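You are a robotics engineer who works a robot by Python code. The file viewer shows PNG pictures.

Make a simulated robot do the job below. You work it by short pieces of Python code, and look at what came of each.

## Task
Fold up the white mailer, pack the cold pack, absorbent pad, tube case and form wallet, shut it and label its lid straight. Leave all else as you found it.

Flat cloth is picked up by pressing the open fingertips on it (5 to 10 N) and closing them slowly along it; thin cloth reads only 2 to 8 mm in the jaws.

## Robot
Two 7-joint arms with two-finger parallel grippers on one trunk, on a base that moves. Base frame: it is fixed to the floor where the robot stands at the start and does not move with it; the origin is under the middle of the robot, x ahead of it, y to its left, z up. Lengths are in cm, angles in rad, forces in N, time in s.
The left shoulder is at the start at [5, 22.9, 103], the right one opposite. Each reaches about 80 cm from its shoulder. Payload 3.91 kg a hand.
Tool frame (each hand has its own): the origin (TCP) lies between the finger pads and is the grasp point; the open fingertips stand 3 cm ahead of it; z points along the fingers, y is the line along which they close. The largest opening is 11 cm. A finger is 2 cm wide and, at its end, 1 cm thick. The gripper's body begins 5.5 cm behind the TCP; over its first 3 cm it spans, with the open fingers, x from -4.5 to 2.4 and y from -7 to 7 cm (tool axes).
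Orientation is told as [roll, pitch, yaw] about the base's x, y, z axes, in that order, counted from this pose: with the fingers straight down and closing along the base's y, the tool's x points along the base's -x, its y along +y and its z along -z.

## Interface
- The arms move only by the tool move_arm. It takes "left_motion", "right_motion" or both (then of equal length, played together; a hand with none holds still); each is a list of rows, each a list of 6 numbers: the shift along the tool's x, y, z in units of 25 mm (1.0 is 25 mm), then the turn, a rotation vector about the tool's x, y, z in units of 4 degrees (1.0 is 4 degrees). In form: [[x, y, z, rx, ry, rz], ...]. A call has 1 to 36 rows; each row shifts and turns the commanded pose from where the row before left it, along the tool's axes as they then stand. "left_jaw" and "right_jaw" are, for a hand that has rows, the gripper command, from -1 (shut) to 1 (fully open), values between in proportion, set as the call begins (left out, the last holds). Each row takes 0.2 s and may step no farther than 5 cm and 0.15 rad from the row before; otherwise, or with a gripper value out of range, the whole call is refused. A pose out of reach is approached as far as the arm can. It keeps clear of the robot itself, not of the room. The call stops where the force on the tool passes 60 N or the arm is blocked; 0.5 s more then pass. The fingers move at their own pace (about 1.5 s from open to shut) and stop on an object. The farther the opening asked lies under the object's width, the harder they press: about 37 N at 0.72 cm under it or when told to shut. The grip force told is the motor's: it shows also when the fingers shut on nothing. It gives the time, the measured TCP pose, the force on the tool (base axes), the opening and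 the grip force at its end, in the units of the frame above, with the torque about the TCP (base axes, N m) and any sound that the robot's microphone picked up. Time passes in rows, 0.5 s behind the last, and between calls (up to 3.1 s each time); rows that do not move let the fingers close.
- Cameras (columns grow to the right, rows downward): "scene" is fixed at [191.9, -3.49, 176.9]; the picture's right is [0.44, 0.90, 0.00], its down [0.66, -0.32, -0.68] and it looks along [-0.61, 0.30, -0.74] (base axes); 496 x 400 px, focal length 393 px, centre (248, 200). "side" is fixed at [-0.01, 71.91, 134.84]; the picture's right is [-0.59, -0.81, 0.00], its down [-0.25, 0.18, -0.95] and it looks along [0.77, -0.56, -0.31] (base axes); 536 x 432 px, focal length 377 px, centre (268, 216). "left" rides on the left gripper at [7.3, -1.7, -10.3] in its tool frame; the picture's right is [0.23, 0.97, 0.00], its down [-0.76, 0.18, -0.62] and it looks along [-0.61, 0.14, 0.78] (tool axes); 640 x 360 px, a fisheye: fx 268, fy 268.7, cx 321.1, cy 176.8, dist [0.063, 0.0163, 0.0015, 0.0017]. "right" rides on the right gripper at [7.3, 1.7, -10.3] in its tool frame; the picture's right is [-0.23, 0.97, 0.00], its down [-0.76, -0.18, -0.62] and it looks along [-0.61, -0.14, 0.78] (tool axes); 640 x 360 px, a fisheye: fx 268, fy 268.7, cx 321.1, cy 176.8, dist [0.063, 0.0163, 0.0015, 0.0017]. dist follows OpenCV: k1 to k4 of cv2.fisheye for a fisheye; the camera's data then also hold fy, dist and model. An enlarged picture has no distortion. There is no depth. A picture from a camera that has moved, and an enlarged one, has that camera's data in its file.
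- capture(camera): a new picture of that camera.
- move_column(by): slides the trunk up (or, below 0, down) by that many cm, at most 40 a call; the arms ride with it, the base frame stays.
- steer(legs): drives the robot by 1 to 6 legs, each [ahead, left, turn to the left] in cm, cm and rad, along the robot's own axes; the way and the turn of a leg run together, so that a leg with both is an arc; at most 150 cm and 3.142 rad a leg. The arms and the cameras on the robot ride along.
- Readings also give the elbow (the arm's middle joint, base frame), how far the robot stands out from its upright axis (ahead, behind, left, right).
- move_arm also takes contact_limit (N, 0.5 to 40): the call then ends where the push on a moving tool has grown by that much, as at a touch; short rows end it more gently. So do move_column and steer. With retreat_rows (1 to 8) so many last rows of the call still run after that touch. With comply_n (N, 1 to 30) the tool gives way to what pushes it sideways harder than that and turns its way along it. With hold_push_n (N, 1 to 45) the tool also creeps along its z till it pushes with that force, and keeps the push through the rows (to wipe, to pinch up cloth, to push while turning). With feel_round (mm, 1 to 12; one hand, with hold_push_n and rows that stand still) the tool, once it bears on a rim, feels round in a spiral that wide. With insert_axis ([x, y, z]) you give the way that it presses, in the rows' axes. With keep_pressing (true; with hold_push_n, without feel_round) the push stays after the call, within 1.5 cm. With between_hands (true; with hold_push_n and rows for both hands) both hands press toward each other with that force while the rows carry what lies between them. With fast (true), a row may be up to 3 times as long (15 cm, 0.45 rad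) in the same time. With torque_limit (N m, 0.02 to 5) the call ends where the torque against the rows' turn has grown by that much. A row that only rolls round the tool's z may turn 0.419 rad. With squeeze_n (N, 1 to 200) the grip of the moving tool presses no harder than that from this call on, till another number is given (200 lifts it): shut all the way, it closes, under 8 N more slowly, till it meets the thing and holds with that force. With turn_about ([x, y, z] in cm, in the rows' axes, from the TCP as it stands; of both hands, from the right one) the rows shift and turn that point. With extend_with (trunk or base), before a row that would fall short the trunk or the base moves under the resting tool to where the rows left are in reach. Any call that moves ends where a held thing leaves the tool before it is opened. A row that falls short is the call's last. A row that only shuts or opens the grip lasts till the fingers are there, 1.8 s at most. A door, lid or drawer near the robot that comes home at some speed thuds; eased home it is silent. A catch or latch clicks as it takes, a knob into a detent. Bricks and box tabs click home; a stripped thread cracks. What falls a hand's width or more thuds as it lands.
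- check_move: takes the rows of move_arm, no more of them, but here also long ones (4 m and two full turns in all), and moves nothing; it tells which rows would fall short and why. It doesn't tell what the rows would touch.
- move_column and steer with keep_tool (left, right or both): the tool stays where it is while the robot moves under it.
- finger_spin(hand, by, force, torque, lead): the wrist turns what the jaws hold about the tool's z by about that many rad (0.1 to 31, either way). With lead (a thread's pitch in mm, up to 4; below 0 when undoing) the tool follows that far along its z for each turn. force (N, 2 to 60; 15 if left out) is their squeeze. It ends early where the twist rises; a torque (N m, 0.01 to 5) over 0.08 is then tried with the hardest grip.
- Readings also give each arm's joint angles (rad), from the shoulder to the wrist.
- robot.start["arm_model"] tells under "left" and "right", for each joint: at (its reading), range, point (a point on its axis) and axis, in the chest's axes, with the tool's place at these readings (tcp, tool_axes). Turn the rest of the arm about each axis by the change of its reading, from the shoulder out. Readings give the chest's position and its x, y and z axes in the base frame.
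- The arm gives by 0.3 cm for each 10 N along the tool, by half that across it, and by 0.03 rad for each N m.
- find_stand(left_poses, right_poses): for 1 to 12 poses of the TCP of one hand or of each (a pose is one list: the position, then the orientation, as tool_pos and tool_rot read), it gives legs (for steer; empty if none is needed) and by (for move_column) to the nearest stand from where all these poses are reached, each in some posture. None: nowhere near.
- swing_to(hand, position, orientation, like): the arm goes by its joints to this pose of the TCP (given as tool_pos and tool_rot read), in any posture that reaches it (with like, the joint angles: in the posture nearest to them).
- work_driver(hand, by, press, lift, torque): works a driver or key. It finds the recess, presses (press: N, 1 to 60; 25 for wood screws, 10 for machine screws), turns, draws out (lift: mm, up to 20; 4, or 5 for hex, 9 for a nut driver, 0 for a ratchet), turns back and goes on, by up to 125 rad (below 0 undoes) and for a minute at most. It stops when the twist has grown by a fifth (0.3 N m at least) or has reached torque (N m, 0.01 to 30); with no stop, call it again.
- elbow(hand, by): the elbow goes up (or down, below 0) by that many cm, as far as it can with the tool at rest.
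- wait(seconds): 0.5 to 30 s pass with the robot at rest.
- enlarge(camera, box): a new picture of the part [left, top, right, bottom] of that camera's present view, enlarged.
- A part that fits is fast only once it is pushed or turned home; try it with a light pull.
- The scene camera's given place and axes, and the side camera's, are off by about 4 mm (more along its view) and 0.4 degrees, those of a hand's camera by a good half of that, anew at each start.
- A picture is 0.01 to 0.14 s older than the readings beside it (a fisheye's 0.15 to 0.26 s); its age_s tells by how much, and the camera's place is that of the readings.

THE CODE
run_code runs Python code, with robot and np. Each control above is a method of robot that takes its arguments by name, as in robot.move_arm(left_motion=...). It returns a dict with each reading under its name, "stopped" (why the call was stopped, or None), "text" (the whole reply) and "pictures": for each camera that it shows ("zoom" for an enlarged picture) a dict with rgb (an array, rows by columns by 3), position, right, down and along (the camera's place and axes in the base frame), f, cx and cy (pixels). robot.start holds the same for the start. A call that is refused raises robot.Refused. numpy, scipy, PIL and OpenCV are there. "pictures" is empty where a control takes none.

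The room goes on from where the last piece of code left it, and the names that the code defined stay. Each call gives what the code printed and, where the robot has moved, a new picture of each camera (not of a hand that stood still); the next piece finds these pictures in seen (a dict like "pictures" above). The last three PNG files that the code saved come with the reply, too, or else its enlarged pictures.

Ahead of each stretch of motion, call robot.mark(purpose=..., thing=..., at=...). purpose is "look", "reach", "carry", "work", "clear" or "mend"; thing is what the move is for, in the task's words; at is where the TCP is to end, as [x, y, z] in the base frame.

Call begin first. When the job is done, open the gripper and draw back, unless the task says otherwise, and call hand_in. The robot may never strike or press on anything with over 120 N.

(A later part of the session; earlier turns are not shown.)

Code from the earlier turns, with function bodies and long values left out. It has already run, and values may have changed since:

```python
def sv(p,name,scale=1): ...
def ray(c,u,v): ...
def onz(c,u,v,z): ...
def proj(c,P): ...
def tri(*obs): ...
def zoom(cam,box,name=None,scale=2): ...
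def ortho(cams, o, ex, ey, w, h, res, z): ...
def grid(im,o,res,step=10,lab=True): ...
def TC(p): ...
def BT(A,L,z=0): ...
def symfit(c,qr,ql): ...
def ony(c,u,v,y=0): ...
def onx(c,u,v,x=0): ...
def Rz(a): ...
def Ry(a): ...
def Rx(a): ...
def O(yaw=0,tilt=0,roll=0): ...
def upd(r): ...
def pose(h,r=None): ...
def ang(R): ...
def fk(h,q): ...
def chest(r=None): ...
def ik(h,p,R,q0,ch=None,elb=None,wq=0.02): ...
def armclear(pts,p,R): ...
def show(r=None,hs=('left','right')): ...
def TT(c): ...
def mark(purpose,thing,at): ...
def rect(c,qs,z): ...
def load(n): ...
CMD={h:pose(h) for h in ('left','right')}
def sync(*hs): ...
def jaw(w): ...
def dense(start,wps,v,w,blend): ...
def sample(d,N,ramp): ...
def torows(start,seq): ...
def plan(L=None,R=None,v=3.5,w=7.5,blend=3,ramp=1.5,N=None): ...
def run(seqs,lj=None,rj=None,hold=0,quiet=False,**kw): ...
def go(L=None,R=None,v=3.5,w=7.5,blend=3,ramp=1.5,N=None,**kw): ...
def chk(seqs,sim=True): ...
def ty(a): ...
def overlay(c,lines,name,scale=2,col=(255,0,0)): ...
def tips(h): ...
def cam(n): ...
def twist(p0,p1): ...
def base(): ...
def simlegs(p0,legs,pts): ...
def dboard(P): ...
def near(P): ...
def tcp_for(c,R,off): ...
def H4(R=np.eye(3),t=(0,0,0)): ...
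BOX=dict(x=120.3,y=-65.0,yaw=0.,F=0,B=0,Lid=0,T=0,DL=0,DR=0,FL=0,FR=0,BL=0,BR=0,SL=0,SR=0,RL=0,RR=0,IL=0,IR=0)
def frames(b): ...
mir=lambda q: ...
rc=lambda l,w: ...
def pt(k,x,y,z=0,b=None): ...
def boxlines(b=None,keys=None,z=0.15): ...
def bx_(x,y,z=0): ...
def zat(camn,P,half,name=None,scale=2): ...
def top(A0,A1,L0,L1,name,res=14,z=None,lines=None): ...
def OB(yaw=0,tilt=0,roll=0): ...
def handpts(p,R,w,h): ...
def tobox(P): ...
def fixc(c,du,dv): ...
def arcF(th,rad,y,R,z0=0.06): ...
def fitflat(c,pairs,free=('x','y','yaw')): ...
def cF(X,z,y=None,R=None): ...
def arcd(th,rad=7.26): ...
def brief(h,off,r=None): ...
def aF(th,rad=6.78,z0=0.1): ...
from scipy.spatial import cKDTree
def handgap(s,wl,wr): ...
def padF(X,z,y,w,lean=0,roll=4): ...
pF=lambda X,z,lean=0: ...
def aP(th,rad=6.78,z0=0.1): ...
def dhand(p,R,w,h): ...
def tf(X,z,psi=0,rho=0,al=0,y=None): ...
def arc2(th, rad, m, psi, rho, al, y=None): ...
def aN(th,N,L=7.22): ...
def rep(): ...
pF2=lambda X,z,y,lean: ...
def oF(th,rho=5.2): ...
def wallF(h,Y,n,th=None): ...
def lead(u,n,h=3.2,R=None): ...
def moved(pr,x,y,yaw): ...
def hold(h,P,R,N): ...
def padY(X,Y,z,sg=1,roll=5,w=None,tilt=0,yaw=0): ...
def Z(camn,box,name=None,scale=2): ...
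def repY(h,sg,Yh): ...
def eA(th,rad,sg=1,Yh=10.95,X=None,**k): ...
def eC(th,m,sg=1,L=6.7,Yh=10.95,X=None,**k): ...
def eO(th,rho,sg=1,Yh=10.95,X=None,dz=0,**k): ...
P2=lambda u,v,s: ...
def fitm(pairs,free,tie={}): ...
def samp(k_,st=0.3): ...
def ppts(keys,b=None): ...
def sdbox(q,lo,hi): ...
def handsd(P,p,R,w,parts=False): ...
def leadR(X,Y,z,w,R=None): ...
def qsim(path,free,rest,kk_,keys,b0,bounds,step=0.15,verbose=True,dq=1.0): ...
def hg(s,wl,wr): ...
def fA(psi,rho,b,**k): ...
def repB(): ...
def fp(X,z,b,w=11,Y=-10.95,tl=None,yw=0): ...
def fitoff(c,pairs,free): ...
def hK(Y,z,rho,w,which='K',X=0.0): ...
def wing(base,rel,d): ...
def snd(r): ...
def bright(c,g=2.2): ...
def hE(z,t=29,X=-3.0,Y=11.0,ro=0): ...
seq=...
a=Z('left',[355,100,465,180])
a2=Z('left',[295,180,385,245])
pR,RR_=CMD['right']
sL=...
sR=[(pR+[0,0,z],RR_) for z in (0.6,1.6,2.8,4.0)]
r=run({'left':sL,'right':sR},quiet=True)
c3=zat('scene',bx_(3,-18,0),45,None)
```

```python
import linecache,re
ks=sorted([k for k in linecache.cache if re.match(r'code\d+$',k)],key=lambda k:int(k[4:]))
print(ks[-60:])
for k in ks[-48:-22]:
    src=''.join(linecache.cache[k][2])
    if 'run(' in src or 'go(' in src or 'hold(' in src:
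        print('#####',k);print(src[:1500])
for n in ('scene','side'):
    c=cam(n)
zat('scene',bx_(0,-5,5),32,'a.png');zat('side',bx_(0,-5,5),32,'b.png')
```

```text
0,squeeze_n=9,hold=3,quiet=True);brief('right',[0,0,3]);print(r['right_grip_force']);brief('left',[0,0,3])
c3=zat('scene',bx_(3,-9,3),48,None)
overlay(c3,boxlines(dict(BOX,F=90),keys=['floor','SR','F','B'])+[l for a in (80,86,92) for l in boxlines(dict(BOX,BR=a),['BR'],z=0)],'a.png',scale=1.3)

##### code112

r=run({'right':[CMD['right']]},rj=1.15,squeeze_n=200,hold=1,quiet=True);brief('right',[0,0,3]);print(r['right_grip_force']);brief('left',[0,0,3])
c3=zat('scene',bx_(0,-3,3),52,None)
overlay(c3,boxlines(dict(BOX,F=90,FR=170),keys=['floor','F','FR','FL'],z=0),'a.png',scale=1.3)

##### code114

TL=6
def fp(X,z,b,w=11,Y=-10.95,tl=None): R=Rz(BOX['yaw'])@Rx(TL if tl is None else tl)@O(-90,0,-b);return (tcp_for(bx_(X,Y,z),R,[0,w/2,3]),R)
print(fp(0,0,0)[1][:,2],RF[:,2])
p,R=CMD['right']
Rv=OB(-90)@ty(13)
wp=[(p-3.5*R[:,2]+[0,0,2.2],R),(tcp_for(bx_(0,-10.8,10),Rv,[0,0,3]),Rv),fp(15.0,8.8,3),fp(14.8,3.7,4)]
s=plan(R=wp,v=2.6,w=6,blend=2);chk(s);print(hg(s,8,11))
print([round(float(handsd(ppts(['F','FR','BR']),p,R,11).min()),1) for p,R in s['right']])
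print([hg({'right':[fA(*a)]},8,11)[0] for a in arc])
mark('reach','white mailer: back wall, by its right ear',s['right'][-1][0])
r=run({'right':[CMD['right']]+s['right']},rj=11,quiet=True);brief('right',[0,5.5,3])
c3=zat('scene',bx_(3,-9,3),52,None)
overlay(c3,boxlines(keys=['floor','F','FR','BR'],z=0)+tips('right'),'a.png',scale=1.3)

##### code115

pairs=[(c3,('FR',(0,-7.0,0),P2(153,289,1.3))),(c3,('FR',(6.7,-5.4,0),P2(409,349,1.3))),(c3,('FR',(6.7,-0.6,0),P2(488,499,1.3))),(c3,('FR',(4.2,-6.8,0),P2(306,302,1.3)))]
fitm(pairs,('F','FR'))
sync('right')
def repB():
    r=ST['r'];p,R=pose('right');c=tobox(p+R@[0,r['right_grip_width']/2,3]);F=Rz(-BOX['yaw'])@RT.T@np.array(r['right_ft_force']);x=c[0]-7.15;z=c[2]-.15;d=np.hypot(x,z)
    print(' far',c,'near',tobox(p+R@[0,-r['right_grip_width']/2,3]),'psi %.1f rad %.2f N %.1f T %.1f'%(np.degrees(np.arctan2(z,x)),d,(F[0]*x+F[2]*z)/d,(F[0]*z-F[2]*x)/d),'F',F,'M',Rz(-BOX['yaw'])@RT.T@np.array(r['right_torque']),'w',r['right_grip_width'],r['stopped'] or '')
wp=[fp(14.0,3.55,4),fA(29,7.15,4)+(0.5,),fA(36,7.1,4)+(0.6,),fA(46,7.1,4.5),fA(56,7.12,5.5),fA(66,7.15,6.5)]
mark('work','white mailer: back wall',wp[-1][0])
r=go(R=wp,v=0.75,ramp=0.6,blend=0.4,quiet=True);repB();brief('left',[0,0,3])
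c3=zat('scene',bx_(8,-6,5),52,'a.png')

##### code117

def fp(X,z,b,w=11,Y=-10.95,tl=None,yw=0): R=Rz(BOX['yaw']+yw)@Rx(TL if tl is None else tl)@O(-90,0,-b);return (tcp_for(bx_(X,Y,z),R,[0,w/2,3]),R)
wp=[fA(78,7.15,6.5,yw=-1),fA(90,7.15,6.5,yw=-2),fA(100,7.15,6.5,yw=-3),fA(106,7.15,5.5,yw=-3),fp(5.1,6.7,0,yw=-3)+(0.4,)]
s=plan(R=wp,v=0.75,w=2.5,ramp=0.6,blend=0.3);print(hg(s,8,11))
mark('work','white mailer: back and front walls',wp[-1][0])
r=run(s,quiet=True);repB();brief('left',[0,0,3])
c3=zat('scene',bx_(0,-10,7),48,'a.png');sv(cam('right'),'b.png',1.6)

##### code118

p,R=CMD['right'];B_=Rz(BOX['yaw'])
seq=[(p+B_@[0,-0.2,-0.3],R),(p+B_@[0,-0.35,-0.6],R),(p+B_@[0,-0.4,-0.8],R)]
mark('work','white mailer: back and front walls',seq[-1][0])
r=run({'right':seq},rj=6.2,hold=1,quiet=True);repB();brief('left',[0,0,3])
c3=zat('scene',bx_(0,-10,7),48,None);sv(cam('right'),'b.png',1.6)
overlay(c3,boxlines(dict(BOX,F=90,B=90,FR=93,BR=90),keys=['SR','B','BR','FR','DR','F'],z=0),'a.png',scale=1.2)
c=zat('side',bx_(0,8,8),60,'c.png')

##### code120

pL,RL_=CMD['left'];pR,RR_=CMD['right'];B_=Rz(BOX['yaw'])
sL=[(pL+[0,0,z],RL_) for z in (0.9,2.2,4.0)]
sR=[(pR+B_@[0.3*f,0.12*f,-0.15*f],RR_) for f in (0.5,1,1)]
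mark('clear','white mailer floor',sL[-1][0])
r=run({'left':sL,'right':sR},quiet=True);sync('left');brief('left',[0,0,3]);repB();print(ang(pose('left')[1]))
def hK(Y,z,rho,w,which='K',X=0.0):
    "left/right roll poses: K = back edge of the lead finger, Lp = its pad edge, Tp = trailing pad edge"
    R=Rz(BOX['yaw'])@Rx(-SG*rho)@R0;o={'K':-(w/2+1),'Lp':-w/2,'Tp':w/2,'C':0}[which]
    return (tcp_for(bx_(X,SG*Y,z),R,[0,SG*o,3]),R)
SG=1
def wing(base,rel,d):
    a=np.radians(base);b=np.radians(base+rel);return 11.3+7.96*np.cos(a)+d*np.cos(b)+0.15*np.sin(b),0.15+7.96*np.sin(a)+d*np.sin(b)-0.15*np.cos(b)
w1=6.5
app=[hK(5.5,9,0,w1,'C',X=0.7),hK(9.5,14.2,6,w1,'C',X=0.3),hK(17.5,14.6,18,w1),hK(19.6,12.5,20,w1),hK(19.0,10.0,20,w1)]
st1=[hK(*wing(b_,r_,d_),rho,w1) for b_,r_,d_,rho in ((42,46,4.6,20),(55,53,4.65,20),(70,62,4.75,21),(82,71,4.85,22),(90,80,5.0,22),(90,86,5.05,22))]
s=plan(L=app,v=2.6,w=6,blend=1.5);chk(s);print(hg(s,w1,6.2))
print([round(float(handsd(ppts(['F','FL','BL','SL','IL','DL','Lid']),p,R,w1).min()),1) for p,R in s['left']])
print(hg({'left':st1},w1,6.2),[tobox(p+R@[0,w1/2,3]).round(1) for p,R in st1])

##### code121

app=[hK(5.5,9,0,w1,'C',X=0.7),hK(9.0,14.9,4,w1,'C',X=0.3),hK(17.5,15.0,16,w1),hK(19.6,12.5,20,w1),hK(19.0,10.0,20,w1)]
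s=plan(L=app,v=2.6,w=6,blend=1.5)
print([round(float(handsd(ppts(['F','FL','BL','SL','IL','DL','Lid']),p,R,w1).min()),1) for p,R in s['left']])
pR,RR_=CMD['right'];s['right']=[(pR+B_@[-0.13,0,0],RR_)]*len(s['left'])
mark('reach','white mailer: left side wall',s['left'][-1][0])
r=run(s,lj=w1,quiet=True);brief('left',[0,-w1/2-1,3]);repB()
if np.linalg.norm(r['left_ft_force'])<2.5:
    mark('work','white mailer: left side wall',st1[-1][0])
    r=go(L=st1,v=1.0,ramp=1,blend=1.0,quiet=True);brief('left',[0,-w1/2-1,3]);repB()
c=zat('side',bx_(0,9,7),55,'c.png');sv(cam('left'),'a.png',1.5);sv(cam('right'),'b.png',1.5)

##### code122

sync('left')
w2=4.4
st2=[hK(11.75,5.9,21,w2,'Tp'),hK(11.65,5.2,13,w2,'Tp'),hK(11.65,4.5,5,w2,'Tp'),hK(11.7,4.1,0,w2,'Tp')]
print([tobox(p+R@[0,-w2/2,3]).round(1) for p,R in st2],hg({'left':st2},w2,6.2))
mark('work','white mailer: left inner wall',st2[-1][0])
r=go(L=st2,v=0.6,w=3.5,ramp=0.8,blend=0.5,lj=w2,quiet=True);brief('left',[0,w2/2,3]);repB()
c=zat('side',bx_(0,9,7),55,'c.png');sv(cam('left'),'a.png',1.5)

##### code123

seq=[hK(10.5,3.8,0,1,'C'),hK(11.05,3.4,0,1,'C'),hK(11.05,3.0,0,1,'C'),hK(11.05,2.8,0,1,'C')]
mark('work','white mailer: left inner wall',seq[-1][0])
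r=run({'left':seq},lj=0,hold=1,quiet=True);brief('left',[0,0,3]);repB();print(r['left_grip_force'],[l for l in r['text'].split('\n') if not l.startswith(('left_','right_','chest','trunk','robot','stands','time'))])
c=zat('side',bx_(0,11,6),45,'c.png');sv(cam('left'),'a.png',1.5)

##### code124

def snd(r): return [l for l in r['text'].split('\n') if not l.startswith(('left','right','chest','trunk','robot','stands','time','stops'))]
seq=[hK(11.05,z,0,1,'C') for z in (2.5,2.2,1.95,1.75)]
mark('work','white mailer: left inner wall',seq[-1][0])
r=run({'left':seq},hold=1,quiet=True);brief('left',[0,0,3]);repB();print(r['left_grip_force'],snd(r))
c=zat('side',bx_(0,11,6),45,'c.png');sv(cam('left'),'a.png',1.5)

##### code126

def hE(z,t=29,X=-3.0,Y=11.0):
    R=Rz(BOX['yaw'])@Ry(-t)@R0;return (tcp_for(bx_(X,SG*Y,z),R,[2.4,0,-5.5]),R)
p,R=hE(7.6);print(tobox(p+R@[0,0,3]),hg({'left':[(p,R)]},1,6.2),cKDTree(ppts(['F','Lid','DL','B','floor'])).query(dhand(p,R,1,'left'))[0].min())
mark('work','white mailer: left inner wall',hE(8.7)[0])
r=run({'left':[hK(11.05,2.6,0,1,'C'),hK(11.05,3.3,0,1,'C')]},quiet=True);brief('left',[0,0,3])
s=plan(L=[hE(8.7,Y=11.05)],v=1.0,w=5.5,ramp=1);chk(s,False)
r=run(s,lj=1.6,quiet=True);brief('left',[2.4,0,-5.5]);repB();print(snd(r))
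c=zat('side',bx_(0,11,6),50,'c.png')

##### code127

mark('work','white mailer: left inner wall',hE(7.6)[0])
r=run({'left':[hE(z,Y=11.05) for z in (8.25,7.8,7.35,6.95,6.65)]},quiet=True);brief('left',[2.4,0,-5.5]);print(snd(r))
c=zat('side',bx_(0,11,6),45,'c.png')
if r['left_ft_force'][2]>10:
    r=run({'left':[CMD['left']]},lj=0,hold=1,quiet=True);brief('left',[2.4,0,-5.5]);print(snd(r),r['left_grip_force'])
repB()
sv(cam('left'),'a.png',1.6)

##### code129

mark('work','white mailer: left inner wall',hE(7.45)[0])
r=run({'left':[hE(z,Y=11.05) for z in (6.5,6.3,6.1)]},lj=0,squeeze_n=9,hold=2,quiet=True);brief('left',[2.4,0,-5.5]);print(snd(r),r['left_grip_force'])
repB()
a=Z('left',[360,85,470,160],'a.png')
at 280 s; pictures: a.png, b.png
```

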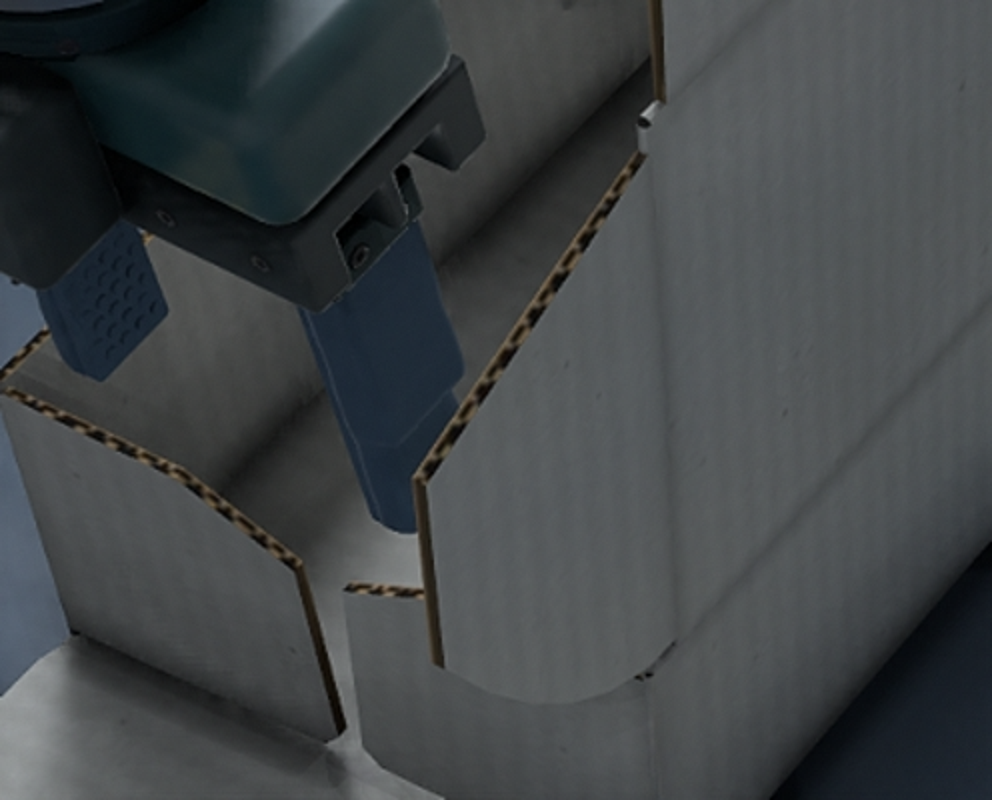

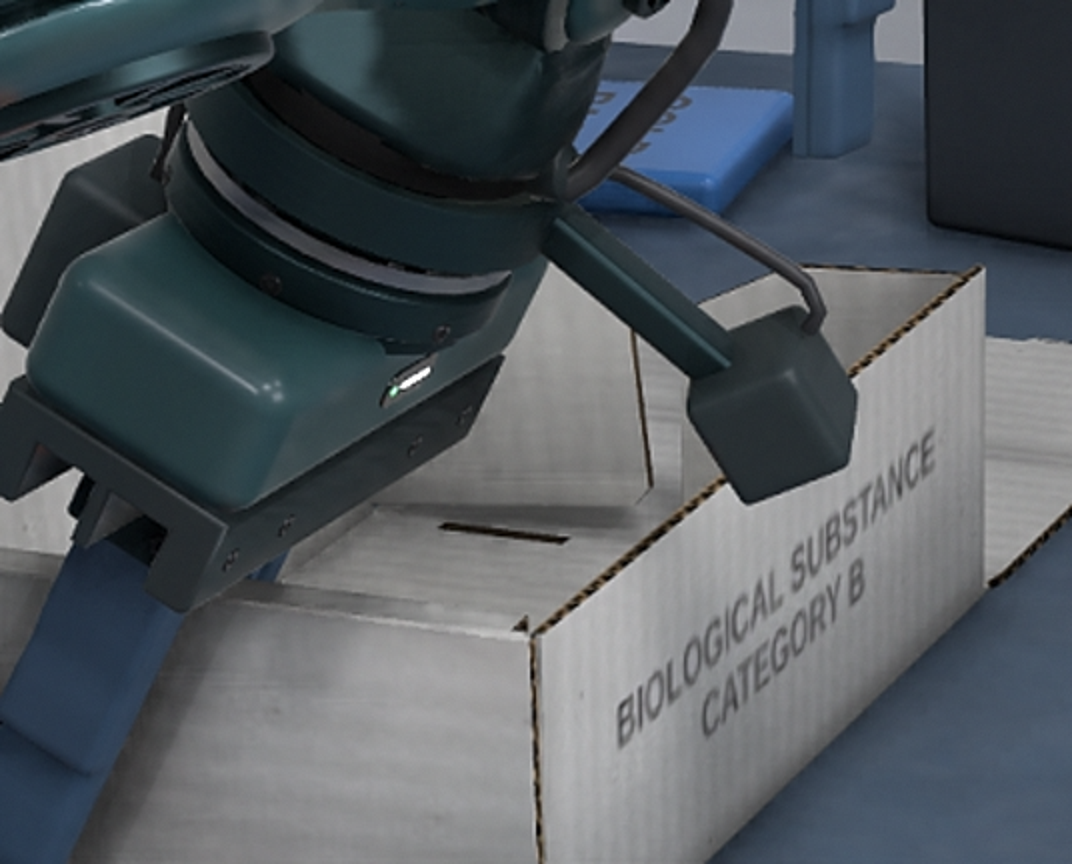

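```python
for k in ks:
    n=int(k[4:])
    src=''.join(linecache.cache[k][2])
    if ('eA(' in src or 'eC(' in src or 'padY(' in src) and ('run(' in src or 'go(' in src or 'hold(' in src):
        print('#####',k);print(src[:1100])
sv(cam('scene'),'a.png',2);sv(cam('side'),'b.png',2)
```

```text
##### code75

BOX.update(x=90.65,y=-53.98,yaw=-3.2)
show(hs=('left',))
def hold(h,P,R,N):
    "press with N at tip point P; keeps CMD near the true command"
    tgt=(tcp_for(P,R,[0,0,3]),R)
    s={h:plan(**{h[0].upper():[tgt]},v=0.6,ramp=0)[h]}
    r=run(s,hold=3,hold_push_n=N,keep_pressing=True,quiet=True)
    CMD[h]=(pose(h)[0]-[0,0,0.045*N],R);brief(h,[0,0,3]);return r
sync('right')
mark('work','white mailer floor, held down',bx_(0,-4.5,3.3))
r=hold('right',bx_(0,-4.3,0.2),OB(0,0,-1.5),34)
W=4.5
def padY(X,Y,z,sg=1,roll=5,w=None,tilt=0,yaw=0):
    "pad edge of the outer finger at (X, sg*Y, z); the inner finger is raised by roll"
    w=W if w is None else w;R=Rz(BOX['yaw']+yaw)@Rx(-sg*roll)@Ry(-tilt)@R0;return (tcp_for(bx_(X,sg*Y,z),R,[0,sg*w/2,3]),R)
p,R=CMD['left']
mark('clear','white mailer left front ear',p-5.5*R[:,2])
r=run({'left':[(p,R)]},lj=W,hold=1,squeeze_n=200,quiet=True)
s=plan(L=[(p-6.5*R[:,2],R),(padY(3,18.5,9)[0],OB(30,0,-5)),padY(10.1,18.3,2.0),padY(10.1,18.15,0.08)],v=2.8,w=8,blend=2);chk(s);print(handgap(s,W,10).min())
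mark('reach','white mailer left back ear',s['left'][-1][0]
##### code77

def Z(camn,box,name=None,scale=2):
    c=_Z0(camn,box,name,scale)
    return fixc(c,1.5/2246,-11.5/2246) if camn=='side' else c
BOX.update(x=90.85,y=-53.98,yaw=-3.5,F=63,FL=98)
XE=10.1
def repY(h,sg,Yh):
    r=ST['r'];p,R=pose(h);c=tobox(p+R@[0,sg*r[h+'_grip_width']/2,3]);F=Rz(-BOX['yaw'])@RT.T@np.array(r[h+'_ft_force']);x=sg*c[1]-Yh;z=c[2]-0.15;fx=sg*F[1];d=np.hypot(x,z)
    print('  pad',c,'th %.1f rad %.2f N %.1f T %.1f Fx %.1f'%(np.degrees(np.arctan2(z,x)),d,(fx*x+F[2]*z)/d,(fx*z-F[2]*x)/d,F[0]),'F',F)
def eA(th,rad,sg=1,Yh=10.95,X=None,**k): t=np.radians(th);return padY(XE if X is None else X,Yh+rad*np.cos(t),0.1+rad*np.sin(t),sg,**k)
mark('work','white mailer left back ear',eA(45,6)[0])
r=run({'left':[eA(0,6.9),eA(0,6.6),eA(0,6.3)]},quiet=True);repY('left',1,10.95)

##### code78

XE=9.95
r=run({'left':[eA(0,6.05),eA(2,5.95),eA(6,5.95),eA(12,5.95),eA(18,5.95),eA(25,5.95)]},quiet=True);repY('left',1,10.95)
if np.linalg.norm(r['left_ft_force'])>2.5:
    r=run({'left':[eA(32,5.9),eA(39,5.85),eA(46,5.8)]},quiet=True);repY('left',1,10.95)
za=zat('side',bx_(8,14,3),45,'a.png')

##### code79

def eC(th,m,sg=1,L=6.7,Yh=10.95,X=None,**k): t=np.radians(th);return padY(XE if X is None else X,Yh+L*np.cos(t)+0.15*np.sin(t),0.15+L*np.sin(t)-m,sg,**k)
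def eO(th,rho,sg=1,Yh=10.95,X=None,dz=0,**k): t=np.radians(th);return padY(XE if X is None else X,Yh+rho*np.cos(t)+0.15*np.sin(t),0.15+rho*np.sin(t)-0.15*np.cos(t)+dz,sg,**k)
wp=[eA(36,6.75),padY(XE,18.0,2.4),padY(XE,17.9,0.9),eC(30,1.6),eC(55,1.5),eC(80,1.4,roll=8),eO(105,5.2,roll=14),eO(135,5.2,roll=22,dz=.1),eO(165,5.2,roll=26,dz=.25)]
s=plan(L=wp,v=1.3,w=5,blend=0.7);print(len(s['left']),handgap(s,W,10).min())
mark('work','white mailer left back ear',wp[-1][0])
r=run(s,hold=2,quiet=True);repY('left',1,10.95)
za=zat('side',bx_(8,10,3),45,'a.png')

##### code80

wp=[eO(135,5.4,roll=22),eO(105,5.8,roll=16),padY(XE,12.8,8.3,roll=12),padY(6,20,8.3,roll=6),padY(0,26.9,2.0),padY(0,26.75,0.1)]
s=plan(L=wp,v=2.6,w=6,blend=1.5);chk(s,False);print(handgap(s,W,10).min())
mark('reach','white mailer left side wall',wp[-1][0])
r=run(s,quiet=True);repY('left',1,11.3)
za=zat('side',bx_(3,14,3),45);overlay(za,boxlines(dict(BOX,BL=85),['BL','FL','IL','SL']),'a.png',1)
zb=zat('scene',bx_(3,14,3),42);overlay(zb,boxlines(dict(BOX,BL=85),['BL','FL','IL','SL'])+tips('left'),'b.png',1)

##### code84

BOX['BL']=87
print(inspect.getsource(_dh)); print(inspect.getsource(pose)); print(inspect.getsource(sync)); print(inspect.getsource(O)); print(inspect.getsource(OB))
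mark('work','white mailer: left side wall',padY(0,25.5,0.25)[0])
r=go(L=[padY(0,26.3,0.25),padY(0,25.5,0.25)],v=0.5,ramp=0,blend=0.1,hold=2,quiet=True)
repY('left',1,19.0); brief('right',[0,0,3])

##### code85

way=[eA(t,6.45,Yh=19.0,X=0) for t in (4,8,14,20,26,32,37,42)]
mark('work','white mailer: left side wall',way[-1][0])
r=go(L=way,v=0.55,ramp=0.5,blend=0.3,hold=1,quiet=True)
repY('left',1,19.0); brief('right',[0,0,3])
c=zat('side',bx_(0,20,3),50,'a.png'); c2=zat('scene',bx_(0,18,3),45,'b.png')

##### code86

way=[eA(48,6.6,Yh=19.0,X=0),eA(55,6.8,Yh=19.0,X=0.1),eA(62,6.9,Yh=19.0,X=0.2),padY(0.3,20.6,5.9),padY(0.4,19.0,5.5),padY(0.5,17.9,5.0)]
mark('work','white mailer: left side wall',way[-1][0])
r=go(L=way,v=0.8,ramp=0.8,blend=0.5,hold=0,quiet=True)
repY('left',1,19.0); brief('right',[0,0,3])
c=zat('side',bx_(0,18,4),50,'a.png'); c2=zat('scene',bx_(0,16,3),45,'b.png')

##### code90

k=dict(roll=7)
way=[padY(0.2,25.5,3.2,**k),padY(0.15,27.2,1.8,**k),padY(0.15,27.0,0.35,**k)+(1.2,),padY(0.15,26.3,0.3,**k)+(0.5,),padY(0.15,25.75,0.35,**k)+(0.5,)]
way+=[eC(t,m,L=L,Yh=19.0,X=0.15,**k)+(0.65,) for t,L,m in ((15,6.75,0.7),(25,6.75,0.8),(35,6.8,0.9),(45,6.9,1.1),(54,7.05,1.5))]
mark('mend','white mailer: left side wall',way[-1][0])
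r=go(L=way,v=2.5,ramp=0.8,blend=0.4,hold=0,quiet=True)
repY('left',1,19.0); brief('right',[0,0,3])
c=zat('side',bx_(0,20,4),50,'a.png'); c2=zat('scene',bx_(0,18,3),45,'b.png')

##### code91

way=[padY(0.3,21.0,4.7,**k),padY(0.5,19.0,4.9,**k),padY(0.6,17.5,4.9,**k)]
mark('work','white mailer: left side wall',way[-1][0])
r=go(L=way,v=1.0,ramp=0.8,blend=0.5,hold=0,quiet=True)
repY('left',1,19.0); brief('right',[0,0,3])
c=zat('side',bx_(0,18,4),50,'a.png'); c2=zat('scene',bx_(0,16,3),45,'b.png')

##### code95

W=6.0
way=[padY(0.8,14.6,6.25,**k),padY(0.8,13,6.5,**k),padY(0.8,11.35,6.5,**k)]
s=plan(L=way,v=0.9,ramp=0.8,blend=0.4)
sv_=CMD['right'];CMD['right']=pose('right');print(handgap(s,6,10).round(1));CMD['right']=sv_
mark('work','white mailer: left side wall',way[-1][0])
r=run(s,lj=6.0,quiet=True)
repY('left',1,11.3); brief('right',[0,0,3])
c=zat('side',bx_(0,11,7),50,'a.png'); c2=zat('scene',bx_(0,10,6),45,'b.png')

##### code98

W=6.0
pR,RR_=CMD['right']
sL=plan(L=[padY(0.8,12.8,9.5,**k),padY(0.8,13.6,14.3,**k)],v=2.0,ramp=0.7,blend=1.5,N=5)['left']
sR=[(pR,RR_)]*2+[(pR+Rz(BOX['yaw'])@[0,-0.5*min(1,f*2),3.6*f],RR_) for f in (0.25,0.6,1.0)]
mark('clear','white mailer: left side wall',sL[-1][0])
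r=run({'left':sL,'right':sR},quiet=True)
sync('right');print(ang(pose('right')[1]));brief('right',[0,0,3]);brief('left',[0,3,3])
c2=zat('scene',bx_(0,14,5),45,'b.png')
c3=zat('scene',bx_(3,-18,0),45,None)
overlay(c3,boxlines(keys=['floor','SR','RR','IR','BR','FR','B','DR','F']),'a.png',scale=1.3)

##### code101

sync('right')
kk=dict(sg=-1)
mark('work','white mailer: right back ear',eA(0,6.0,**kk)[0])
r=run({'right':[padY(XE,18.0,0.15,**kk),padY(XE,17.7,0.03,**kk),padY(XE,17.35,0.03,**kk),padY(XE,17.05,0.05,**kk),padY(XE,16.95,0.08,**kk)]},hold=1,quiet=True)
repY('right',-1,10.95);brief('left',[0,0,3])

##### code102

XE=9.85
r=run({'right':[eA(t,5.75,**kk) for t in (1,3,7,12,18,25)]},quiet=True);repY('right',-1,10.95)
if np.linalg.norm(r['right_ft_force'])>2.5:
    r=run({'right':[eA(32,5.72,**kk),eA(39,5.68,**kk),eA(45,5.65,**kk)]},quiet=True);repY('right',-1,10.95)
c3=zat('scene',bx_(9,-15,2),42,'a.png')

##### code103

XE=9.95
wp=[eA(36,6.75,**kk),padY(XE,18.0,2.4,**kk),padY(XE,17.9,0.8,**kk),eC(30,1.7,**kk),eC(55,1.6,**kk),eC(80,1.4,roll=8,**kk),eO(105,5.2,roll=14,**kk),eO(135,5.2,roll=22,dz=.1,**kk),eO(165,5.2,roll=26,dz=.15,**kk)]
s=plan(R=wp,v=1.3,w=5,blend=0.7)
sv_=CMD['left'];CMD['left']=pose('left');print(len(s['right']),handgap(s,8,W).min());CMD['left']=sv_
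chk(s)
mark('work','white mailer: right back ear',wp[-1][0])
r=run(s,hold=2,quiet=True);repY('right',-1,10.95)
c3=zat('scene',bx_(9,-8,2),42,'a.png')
at 280 s; pictures: a.png, b.png
```

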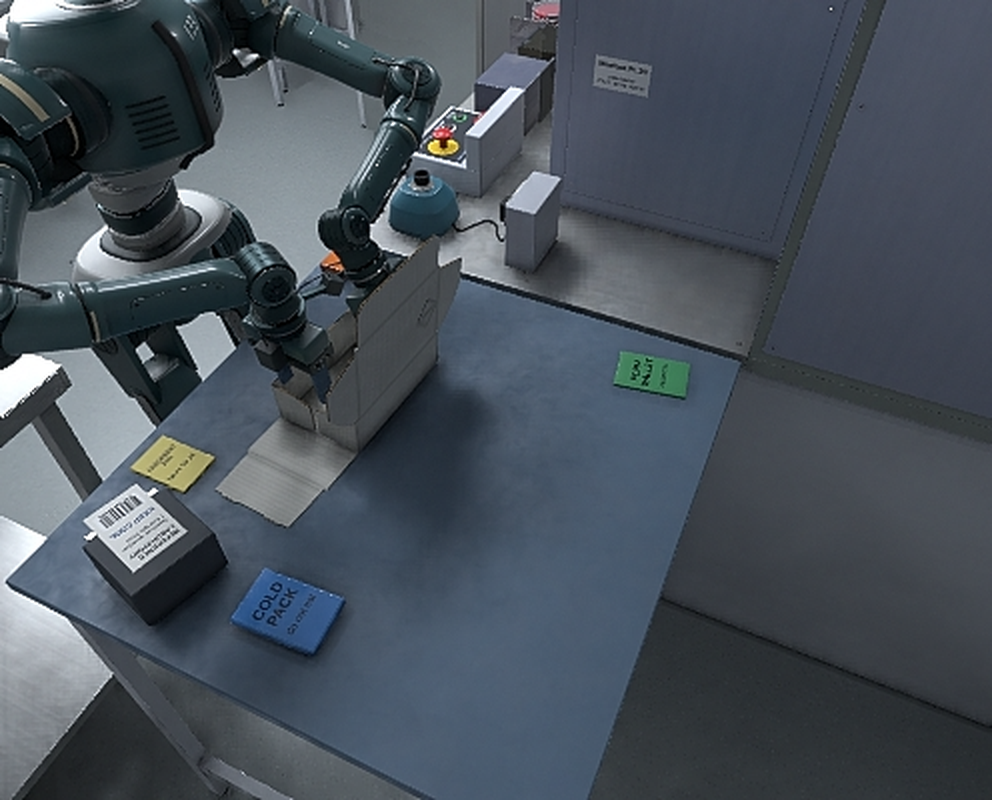

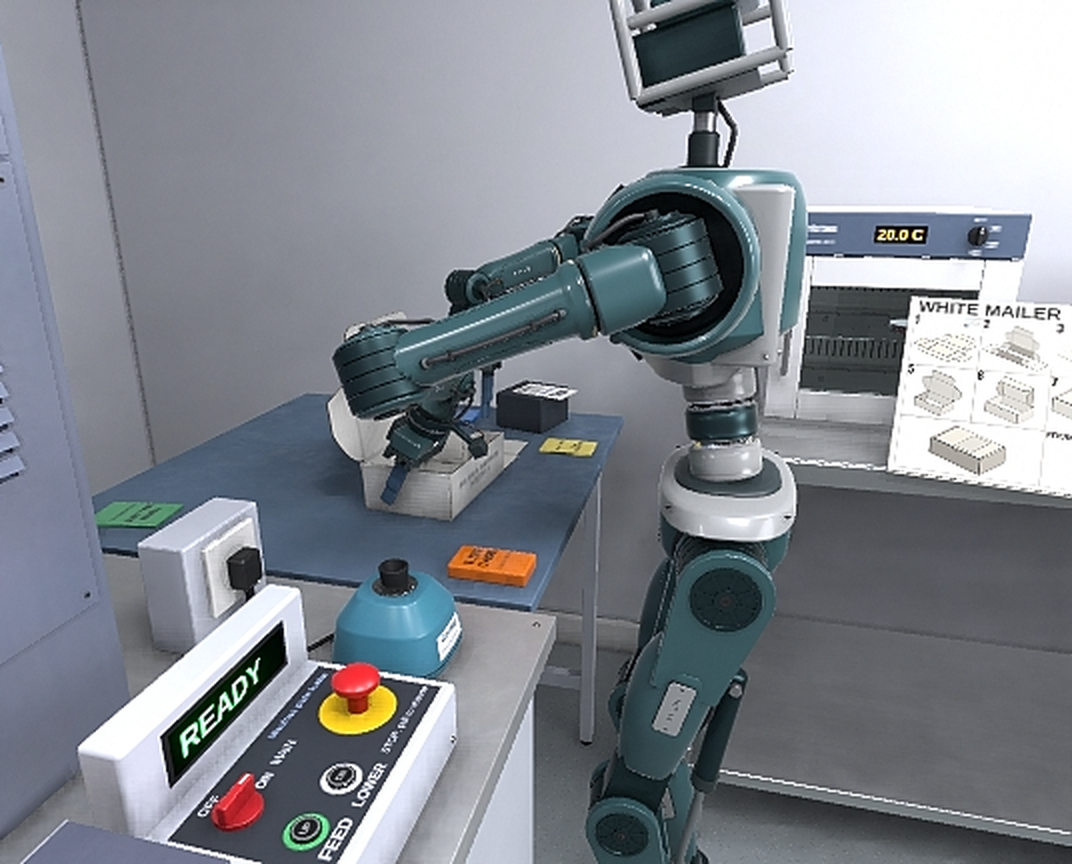

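```python
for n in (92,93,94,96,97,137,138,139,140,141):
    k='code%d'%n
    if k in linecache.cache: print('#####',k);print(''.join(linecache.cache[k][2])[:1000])
c3=zat('scene',bx_(1,-17,1),42,None)
overlay(c3,boxlines(keys=['floor','SR','RR','IR','BR','FR','B','DR','F']),'a.png',scale=1.3)
```

```text
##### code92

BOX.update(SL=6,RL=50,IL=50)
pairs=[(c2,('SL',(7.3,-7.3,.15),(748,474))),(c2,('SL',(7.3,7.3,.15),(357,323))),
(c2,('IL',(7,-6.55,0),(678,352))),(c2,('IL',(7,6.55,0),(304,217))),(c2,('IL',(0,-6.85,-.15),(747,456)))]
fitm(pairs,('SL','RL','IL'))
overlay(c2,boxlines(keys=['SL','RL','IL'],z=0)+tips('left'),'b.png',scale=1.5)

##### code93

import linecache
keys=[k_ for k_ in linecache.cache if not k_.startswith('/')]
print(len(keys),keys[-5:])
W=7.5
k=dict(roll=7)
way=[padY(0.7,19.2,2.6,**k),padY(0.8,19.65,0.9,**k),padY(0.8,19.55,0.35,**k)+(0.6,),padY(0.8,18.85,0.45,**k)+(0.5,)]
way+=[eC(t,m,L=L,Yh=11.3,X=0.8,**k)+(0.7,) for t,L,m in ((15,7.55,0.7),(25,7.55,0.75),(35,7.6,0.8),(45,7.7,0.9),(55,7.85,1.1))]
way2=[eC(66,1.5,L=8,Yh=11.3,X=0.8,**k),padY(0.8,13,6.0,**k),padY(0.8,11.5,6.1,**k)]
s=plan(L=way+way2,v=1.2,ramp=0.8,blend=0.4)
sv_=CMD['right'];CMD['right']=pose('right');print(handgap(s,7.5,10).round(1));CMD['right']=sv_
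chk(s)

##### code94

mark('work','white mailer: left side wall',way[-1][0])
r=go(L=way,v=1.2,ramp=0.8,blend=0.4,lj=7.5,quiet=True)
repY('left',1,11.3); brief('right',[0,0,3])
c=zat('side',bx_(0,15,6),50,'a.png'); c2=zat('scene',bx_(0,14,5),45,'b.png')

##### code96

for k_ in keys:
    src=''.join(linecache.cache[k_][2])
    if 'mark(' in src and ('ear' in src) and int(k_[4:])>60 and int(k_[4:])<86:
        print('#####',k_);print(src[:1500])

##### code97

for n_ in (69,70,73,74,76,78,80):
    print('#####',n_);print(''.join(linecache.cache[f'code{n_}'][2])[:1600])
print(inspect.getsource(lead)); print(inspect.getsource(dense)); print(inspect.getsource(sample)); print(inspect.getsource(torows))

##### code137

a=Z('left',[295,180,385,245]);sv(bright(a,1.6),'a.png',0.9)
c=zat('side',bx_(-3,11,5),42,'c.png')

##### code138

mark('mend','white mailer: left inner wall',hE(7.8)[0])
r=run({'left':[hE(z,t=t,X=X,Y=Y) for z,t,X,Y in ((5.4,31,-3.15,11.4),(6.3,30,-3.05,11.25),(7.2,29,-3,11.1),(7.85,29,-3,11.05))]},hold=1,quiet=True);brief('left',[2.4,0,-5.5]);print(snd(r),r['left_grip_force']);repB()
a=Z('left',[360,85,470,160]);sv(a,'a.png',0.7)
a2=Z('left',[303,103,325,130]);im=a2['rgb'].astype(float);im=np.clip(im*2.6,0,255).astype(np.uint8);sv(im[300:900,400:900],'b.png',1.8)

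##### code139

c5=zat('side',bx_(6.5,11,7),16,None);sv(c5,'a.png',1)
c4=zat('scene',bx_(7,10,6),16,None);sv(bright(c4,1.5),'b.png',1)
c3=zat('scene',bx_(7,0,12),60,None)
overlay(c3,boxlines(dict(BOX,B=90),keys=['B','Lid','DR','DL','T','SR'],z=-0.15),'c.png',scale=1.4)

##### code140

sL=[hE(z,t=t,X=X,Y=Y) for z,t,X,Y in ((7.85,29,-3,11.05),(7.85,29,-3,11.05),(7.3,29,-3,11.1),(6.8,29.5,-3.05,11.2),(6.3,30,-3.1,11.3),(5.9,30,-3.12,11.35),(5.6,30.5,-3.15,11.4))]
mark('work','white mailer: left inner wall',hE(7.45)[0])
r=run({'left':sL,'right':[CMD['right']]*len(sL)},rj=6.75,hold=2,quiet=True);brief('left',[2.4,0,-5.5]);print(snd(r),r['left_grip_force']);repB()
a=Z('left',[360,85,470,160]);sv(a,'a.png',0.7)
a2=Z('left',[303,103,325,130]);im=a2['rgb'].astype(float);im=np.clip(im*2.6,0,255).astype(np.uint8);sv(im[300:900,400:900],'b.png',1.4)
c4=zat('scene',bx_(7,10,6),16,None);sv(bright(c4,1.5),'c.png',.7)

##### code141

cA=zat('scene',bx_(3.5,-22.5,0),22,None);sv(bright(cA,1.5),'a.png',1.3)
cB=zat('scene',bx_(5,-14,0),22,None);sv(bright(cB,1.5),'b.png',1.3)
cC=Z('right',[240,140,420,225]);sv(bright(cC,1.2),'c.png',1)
at 280 s; pictures: a.png
```

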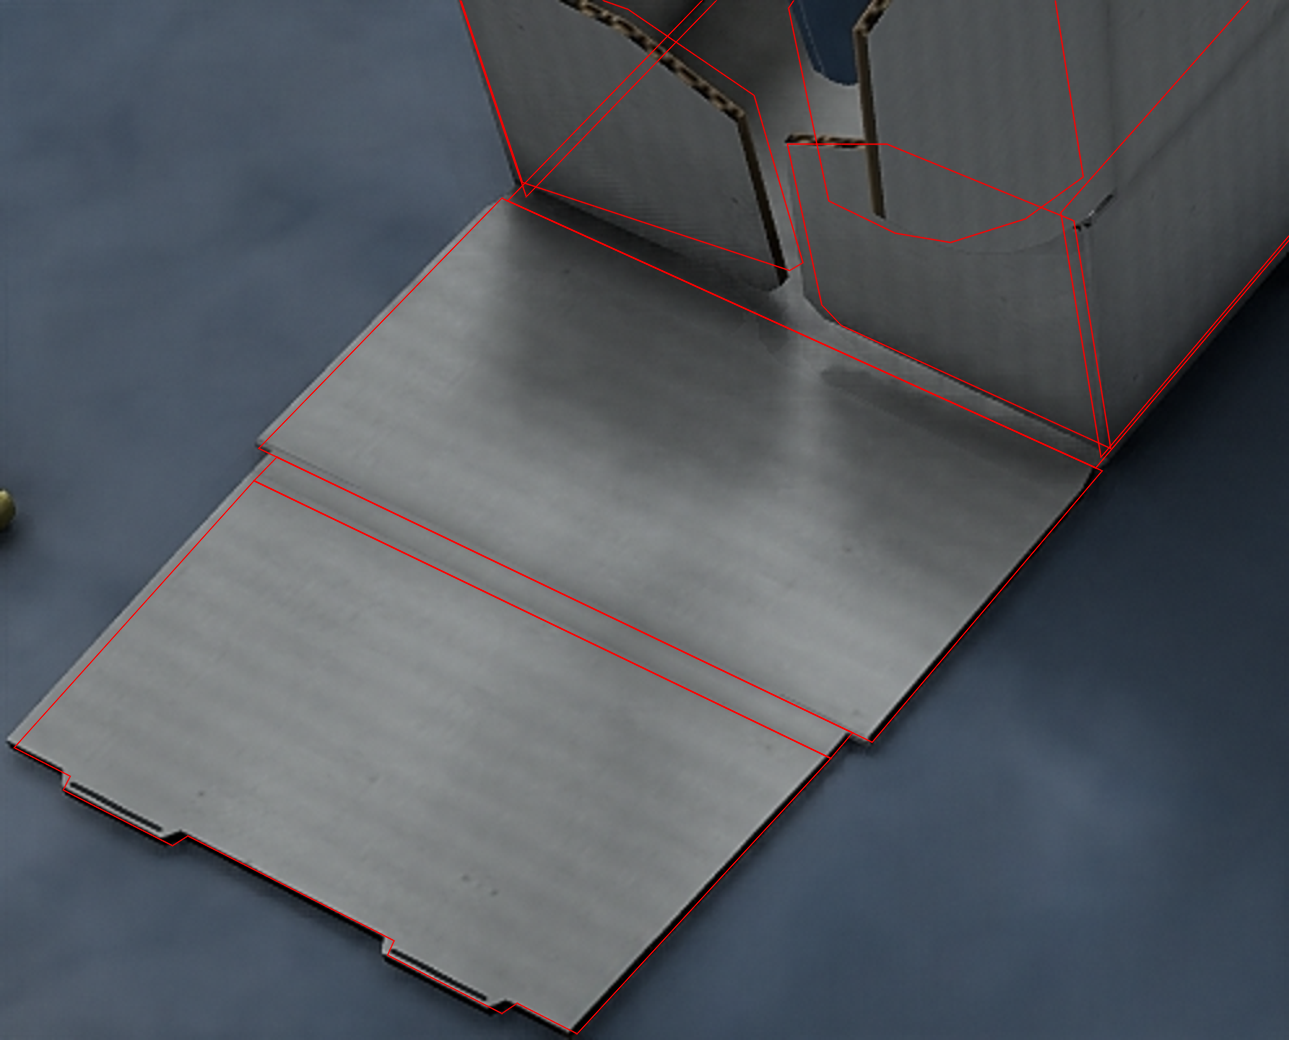

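```python
BOX.update(x=90.84,y=-54.66,FR=90)
SG=-1;W=4.5;kk=dict(sg=-1)
RH=OB(0,0,1.5)
wl=[(tcp_for(bx_(1.3,9.6,1.9),OB(0,14,2),[0,0,3]),OB(0,14,2)),(tcp_for(bx_(0,6.45,0.75),RH,[0,0,3]),RH)]
def tp(X,Y,z,R): return (tcp_for(bx_(X,Y,z),R,[0,0,3]),R)
wr=[tp(-1.0,-14.5,10.2,OB(-66,-3,0)),tp(-0.6,-22,6.5,OB(-15,0,3)),padY(0,27.0,2.0,**kk),padY(0,26.85,0.25,**kk)+(0.9,)]
s=plan(L=wl,R=wr,v=2.6,w=7.5,blend=2);chk(s);print(hg(s,11,6.2))
P=ppts(['F','FR','BR','B','DR','Lid'])
print([round(float(cKDTree(P).query(dhand(p,R,6.2,'right'))[0].min()),1) for p,R in s['right']])
print([tobox(p+3*R[:,2]).round(1) for p,R in s['left']])
```

```text
17 rows: every row is in reach
  left q [ 1.19  0.1  -1.64  1.36 -1.94  1.42 -1.92] err 0.00 elb [ 80.94 -21.18 114.68] minclr [93.5 94.2 94.5 95.5]
  right q [ 1.32  1.17 -1.85  1.76 -1.71  1.04 -2.44] err 0.00 elb [ 67.36 -96.2  122.49] minclr [93.5 94.2 94.5 95.5]
[10.2  9.8  9.8 10.1 10.8 11.5 12.5 13.8 15.4 16.5 17.1 17.7 18.7 19.6 19.4 19.  18.9]
[2.5, 2.3, 2.3, 2.3, 2.4, 2.5, 2.7, 2.9, 3.3, 3.7, 4.2, 4.7, 5.4, 6.1, 6.2, 6.2, 6.2]
[array([ 2.9, 11.1,  2.3]), array([ 2.7, 10.9,  2.2]), array([ 2.5, 10.7,  2.2]), array([ 2.3, 10.5,  2.1]), array([ 2. , 10.3,  2.1]), array([ 1.8, 10. ,  2. ]), array([1.6, 9.8, 1.9]), array([1.4, 9.5, 1.8]), array([1.2, 9.2, 1.7]), array([1. , 8.8, 1.6]), array([0.9, 8.5, 1.5]), array([0.7, 8.1, 1.3]), array([0.5, 7.7, 1.2]), array([0.4, 7.4, 1.1]), array([0.2, 7. , 0.9]), array([0.1, 6.6, 0.8]), array([0. , 6.4, 0.8])]
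at 280 s; pictures: scene, side
```

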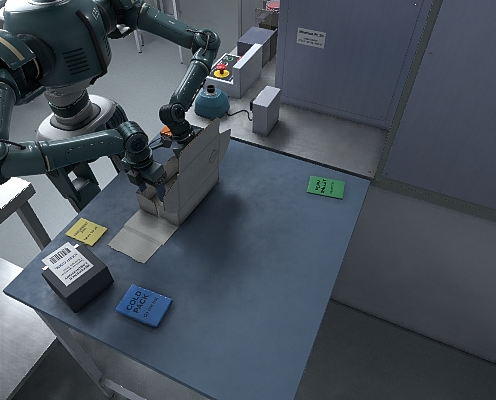

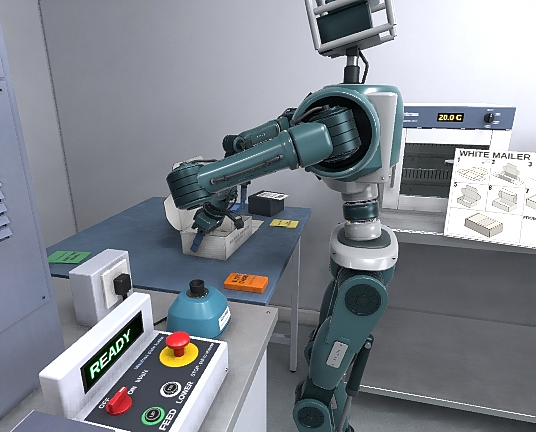

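```python
mark('reach','white mailer: right side wall',s['right'][-1][0])
r=run(s,lj=11,rj=W,quiet=True);brief('left',[0,0,3]);repY('right',-1,19.0)
sync('left')
mark('work','white mailer floor, held down',bx_(0,6.4,3.2))
r=hold('left',bx_(0,6.45,0.3),RH,36);repY('right',-1,19.0)
c3=zat('scene',bx_(0,-21,1),36,None)
overlay(c3,boxlines(keys=['floor','SR','RR','IR'])+tips('right'),'a.png',scale=1.1)
```

```text
left at [-0.18  6.37  1.07] cmd [0.   6.45 0.75] F [-0.85 -0.5   0.1 ] M [-0.03  0.02  0.03] w 11.0  []
  pad [ -0.29 -26.87   0.33] th 1.3 rad 7.88 N -0.6 T -0.1 Fx 0.5 F [0.46 0.65 0.1 ]
left at [-0.07  6.45  0.21] cmd [-0.08  6.59 -1.41] F [-6.78  8.4  35.7 ] M [-1.39  0.26 -0.27] w 10.89  []
  pad [ -0.39 -26.83   0.44] th 2.1 rad 7.84 N -0.1 T 0.1 Fx -0.5 F [-0.52  0.13 -0.1 ]
at 286 s; pictures: scene, right, left, side, a.png
```

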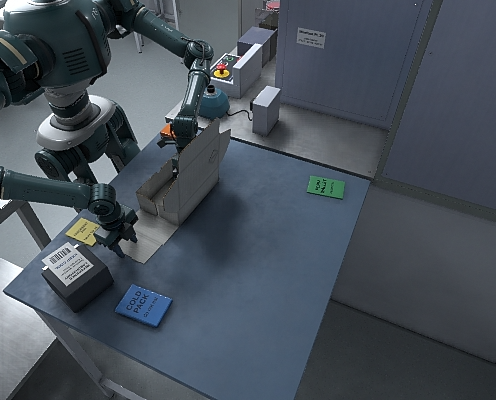

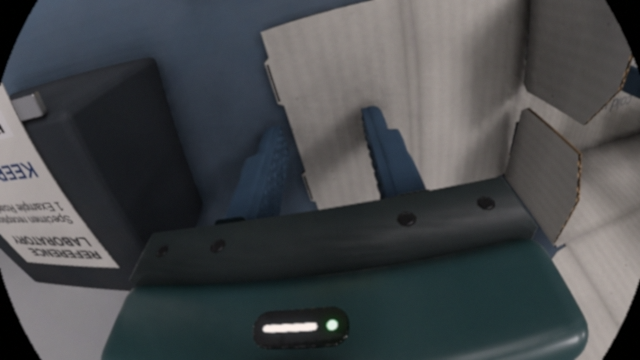

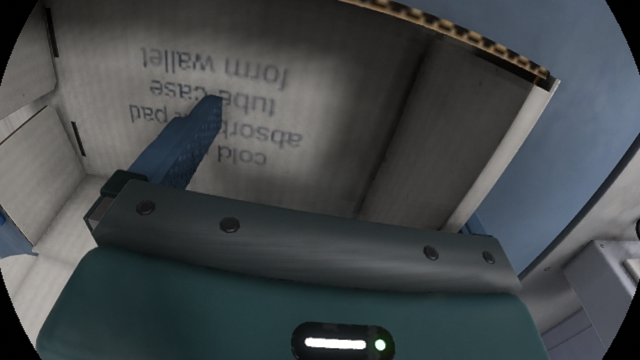

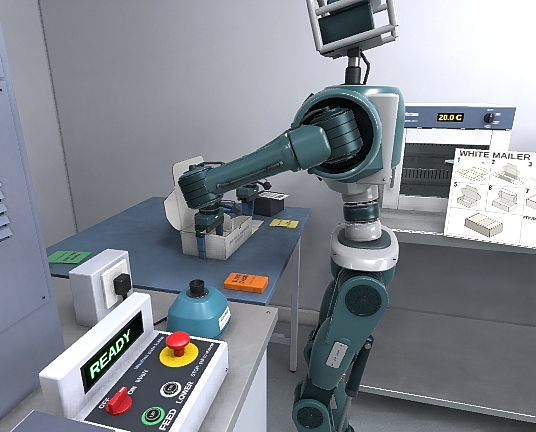

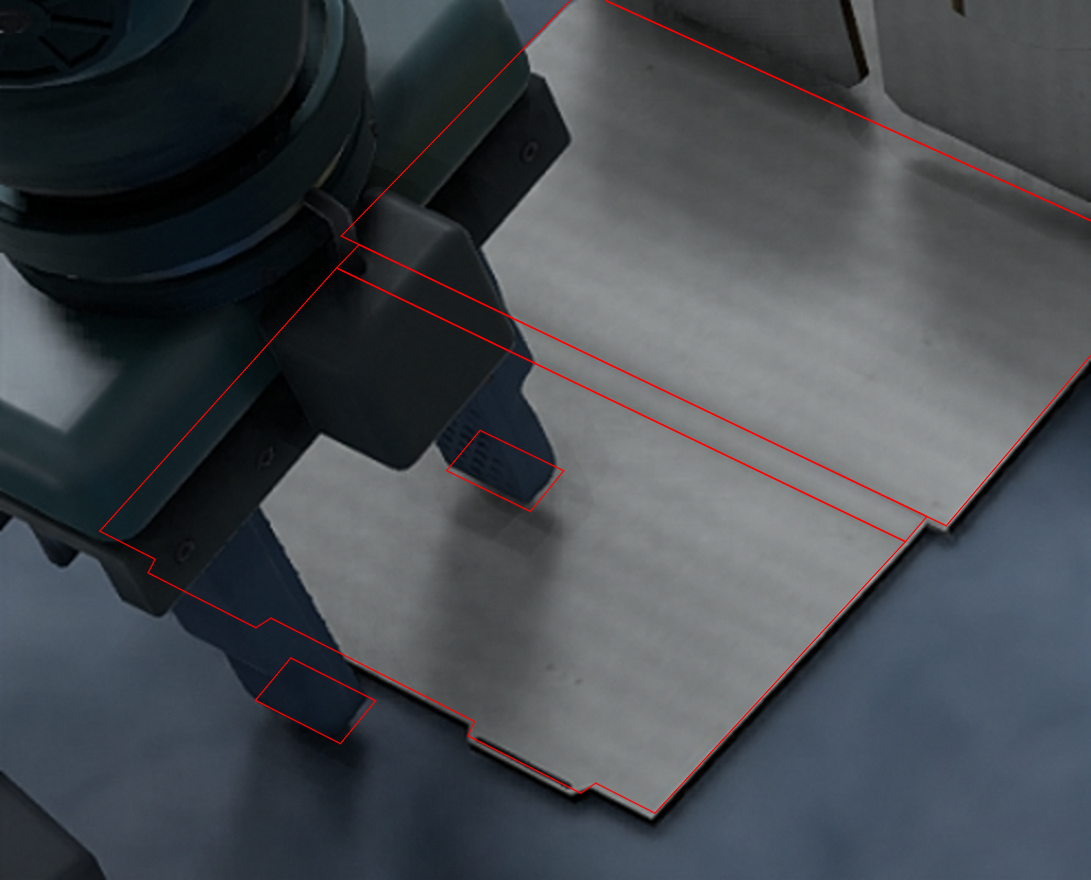

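```python
sync('right')
mark('work','white mailer: right side wall',padY(0,25.5,0.1,**kk)[0])
r=run({'right':[padY(0,26.75,0.1,**kk),padY(0,26.5,0.0,**kk),padY(0,26.1,0.02,**kk),padY(0,25.75,0.05,**kk),padY(0,25.5,0.08,**kk)]},hold=1,quiet=True)
repY('right',-1,19.0);brief('left',[0,0,3])
```

```text
pad [  0.12 -26.21   0.02] th -1.0 rad 7.21 N 12.2 T -1.3 Fx -0.9 F [ -0.89 -12.26   1.1 ]
left at [-0.08  6.44  0.21] cmd [-0.08  6.59 -1.41] F [-7.52 12.01 36.  ] M [-1.46  0.23 -0.32] w 10.89  []
at 287 s; pictures: scene, right, side
```

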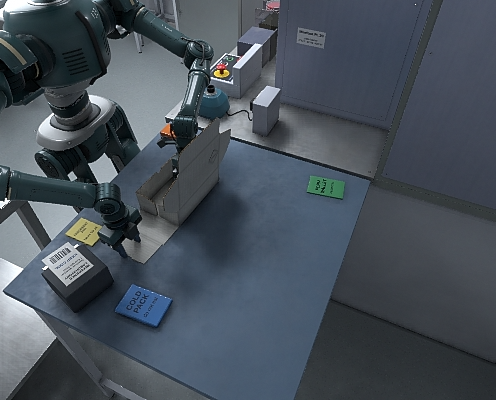

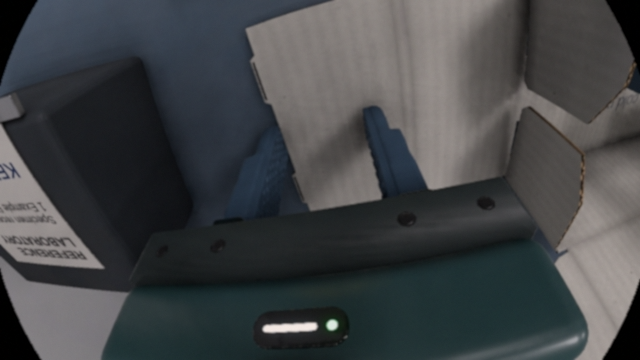

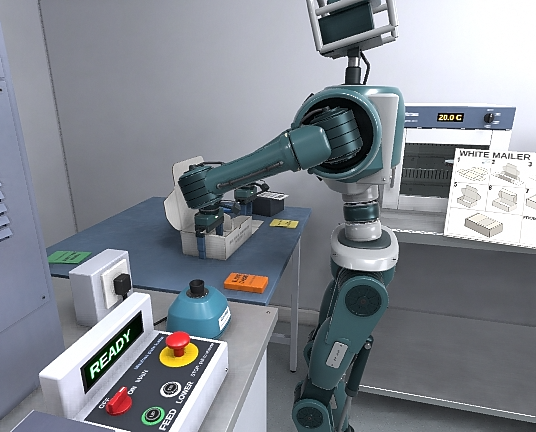

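```python
way=[eA(t,6.55,Yh=19.0,X=0,roll=ro,**kk) for t,ro in ((3,5),(8,5),(14,5),(20,5.5),(26,6),(32,7),(37,8),(42,9),(47,10))]
mark('work','white mailer: right side wall',way[-1][0])
r=go(R=way,v=0.6,ramp=0.5,blend=0.3,quiet=True)
repY('right',-1,19.0); brief('left',[0,0,3])
c2=zat('scene',bx_(0,-20,3),40,'b.png')
```

```text
pad [  0.28 -23.6    4.61] th 44.1 rad 6.41 N -0.3 T -0.3 Fx -0.2 F [-0.15  0.48  0.  ]
left at [-0.06  6.43  0.22] cmd [-0.08  6.59 -1.41] F [-6.68  9.93 33.5 ] M [-1.38  0.24 -0.31] w 10.89  []
at 290 s; pictures: scene, right, side, b.png
```

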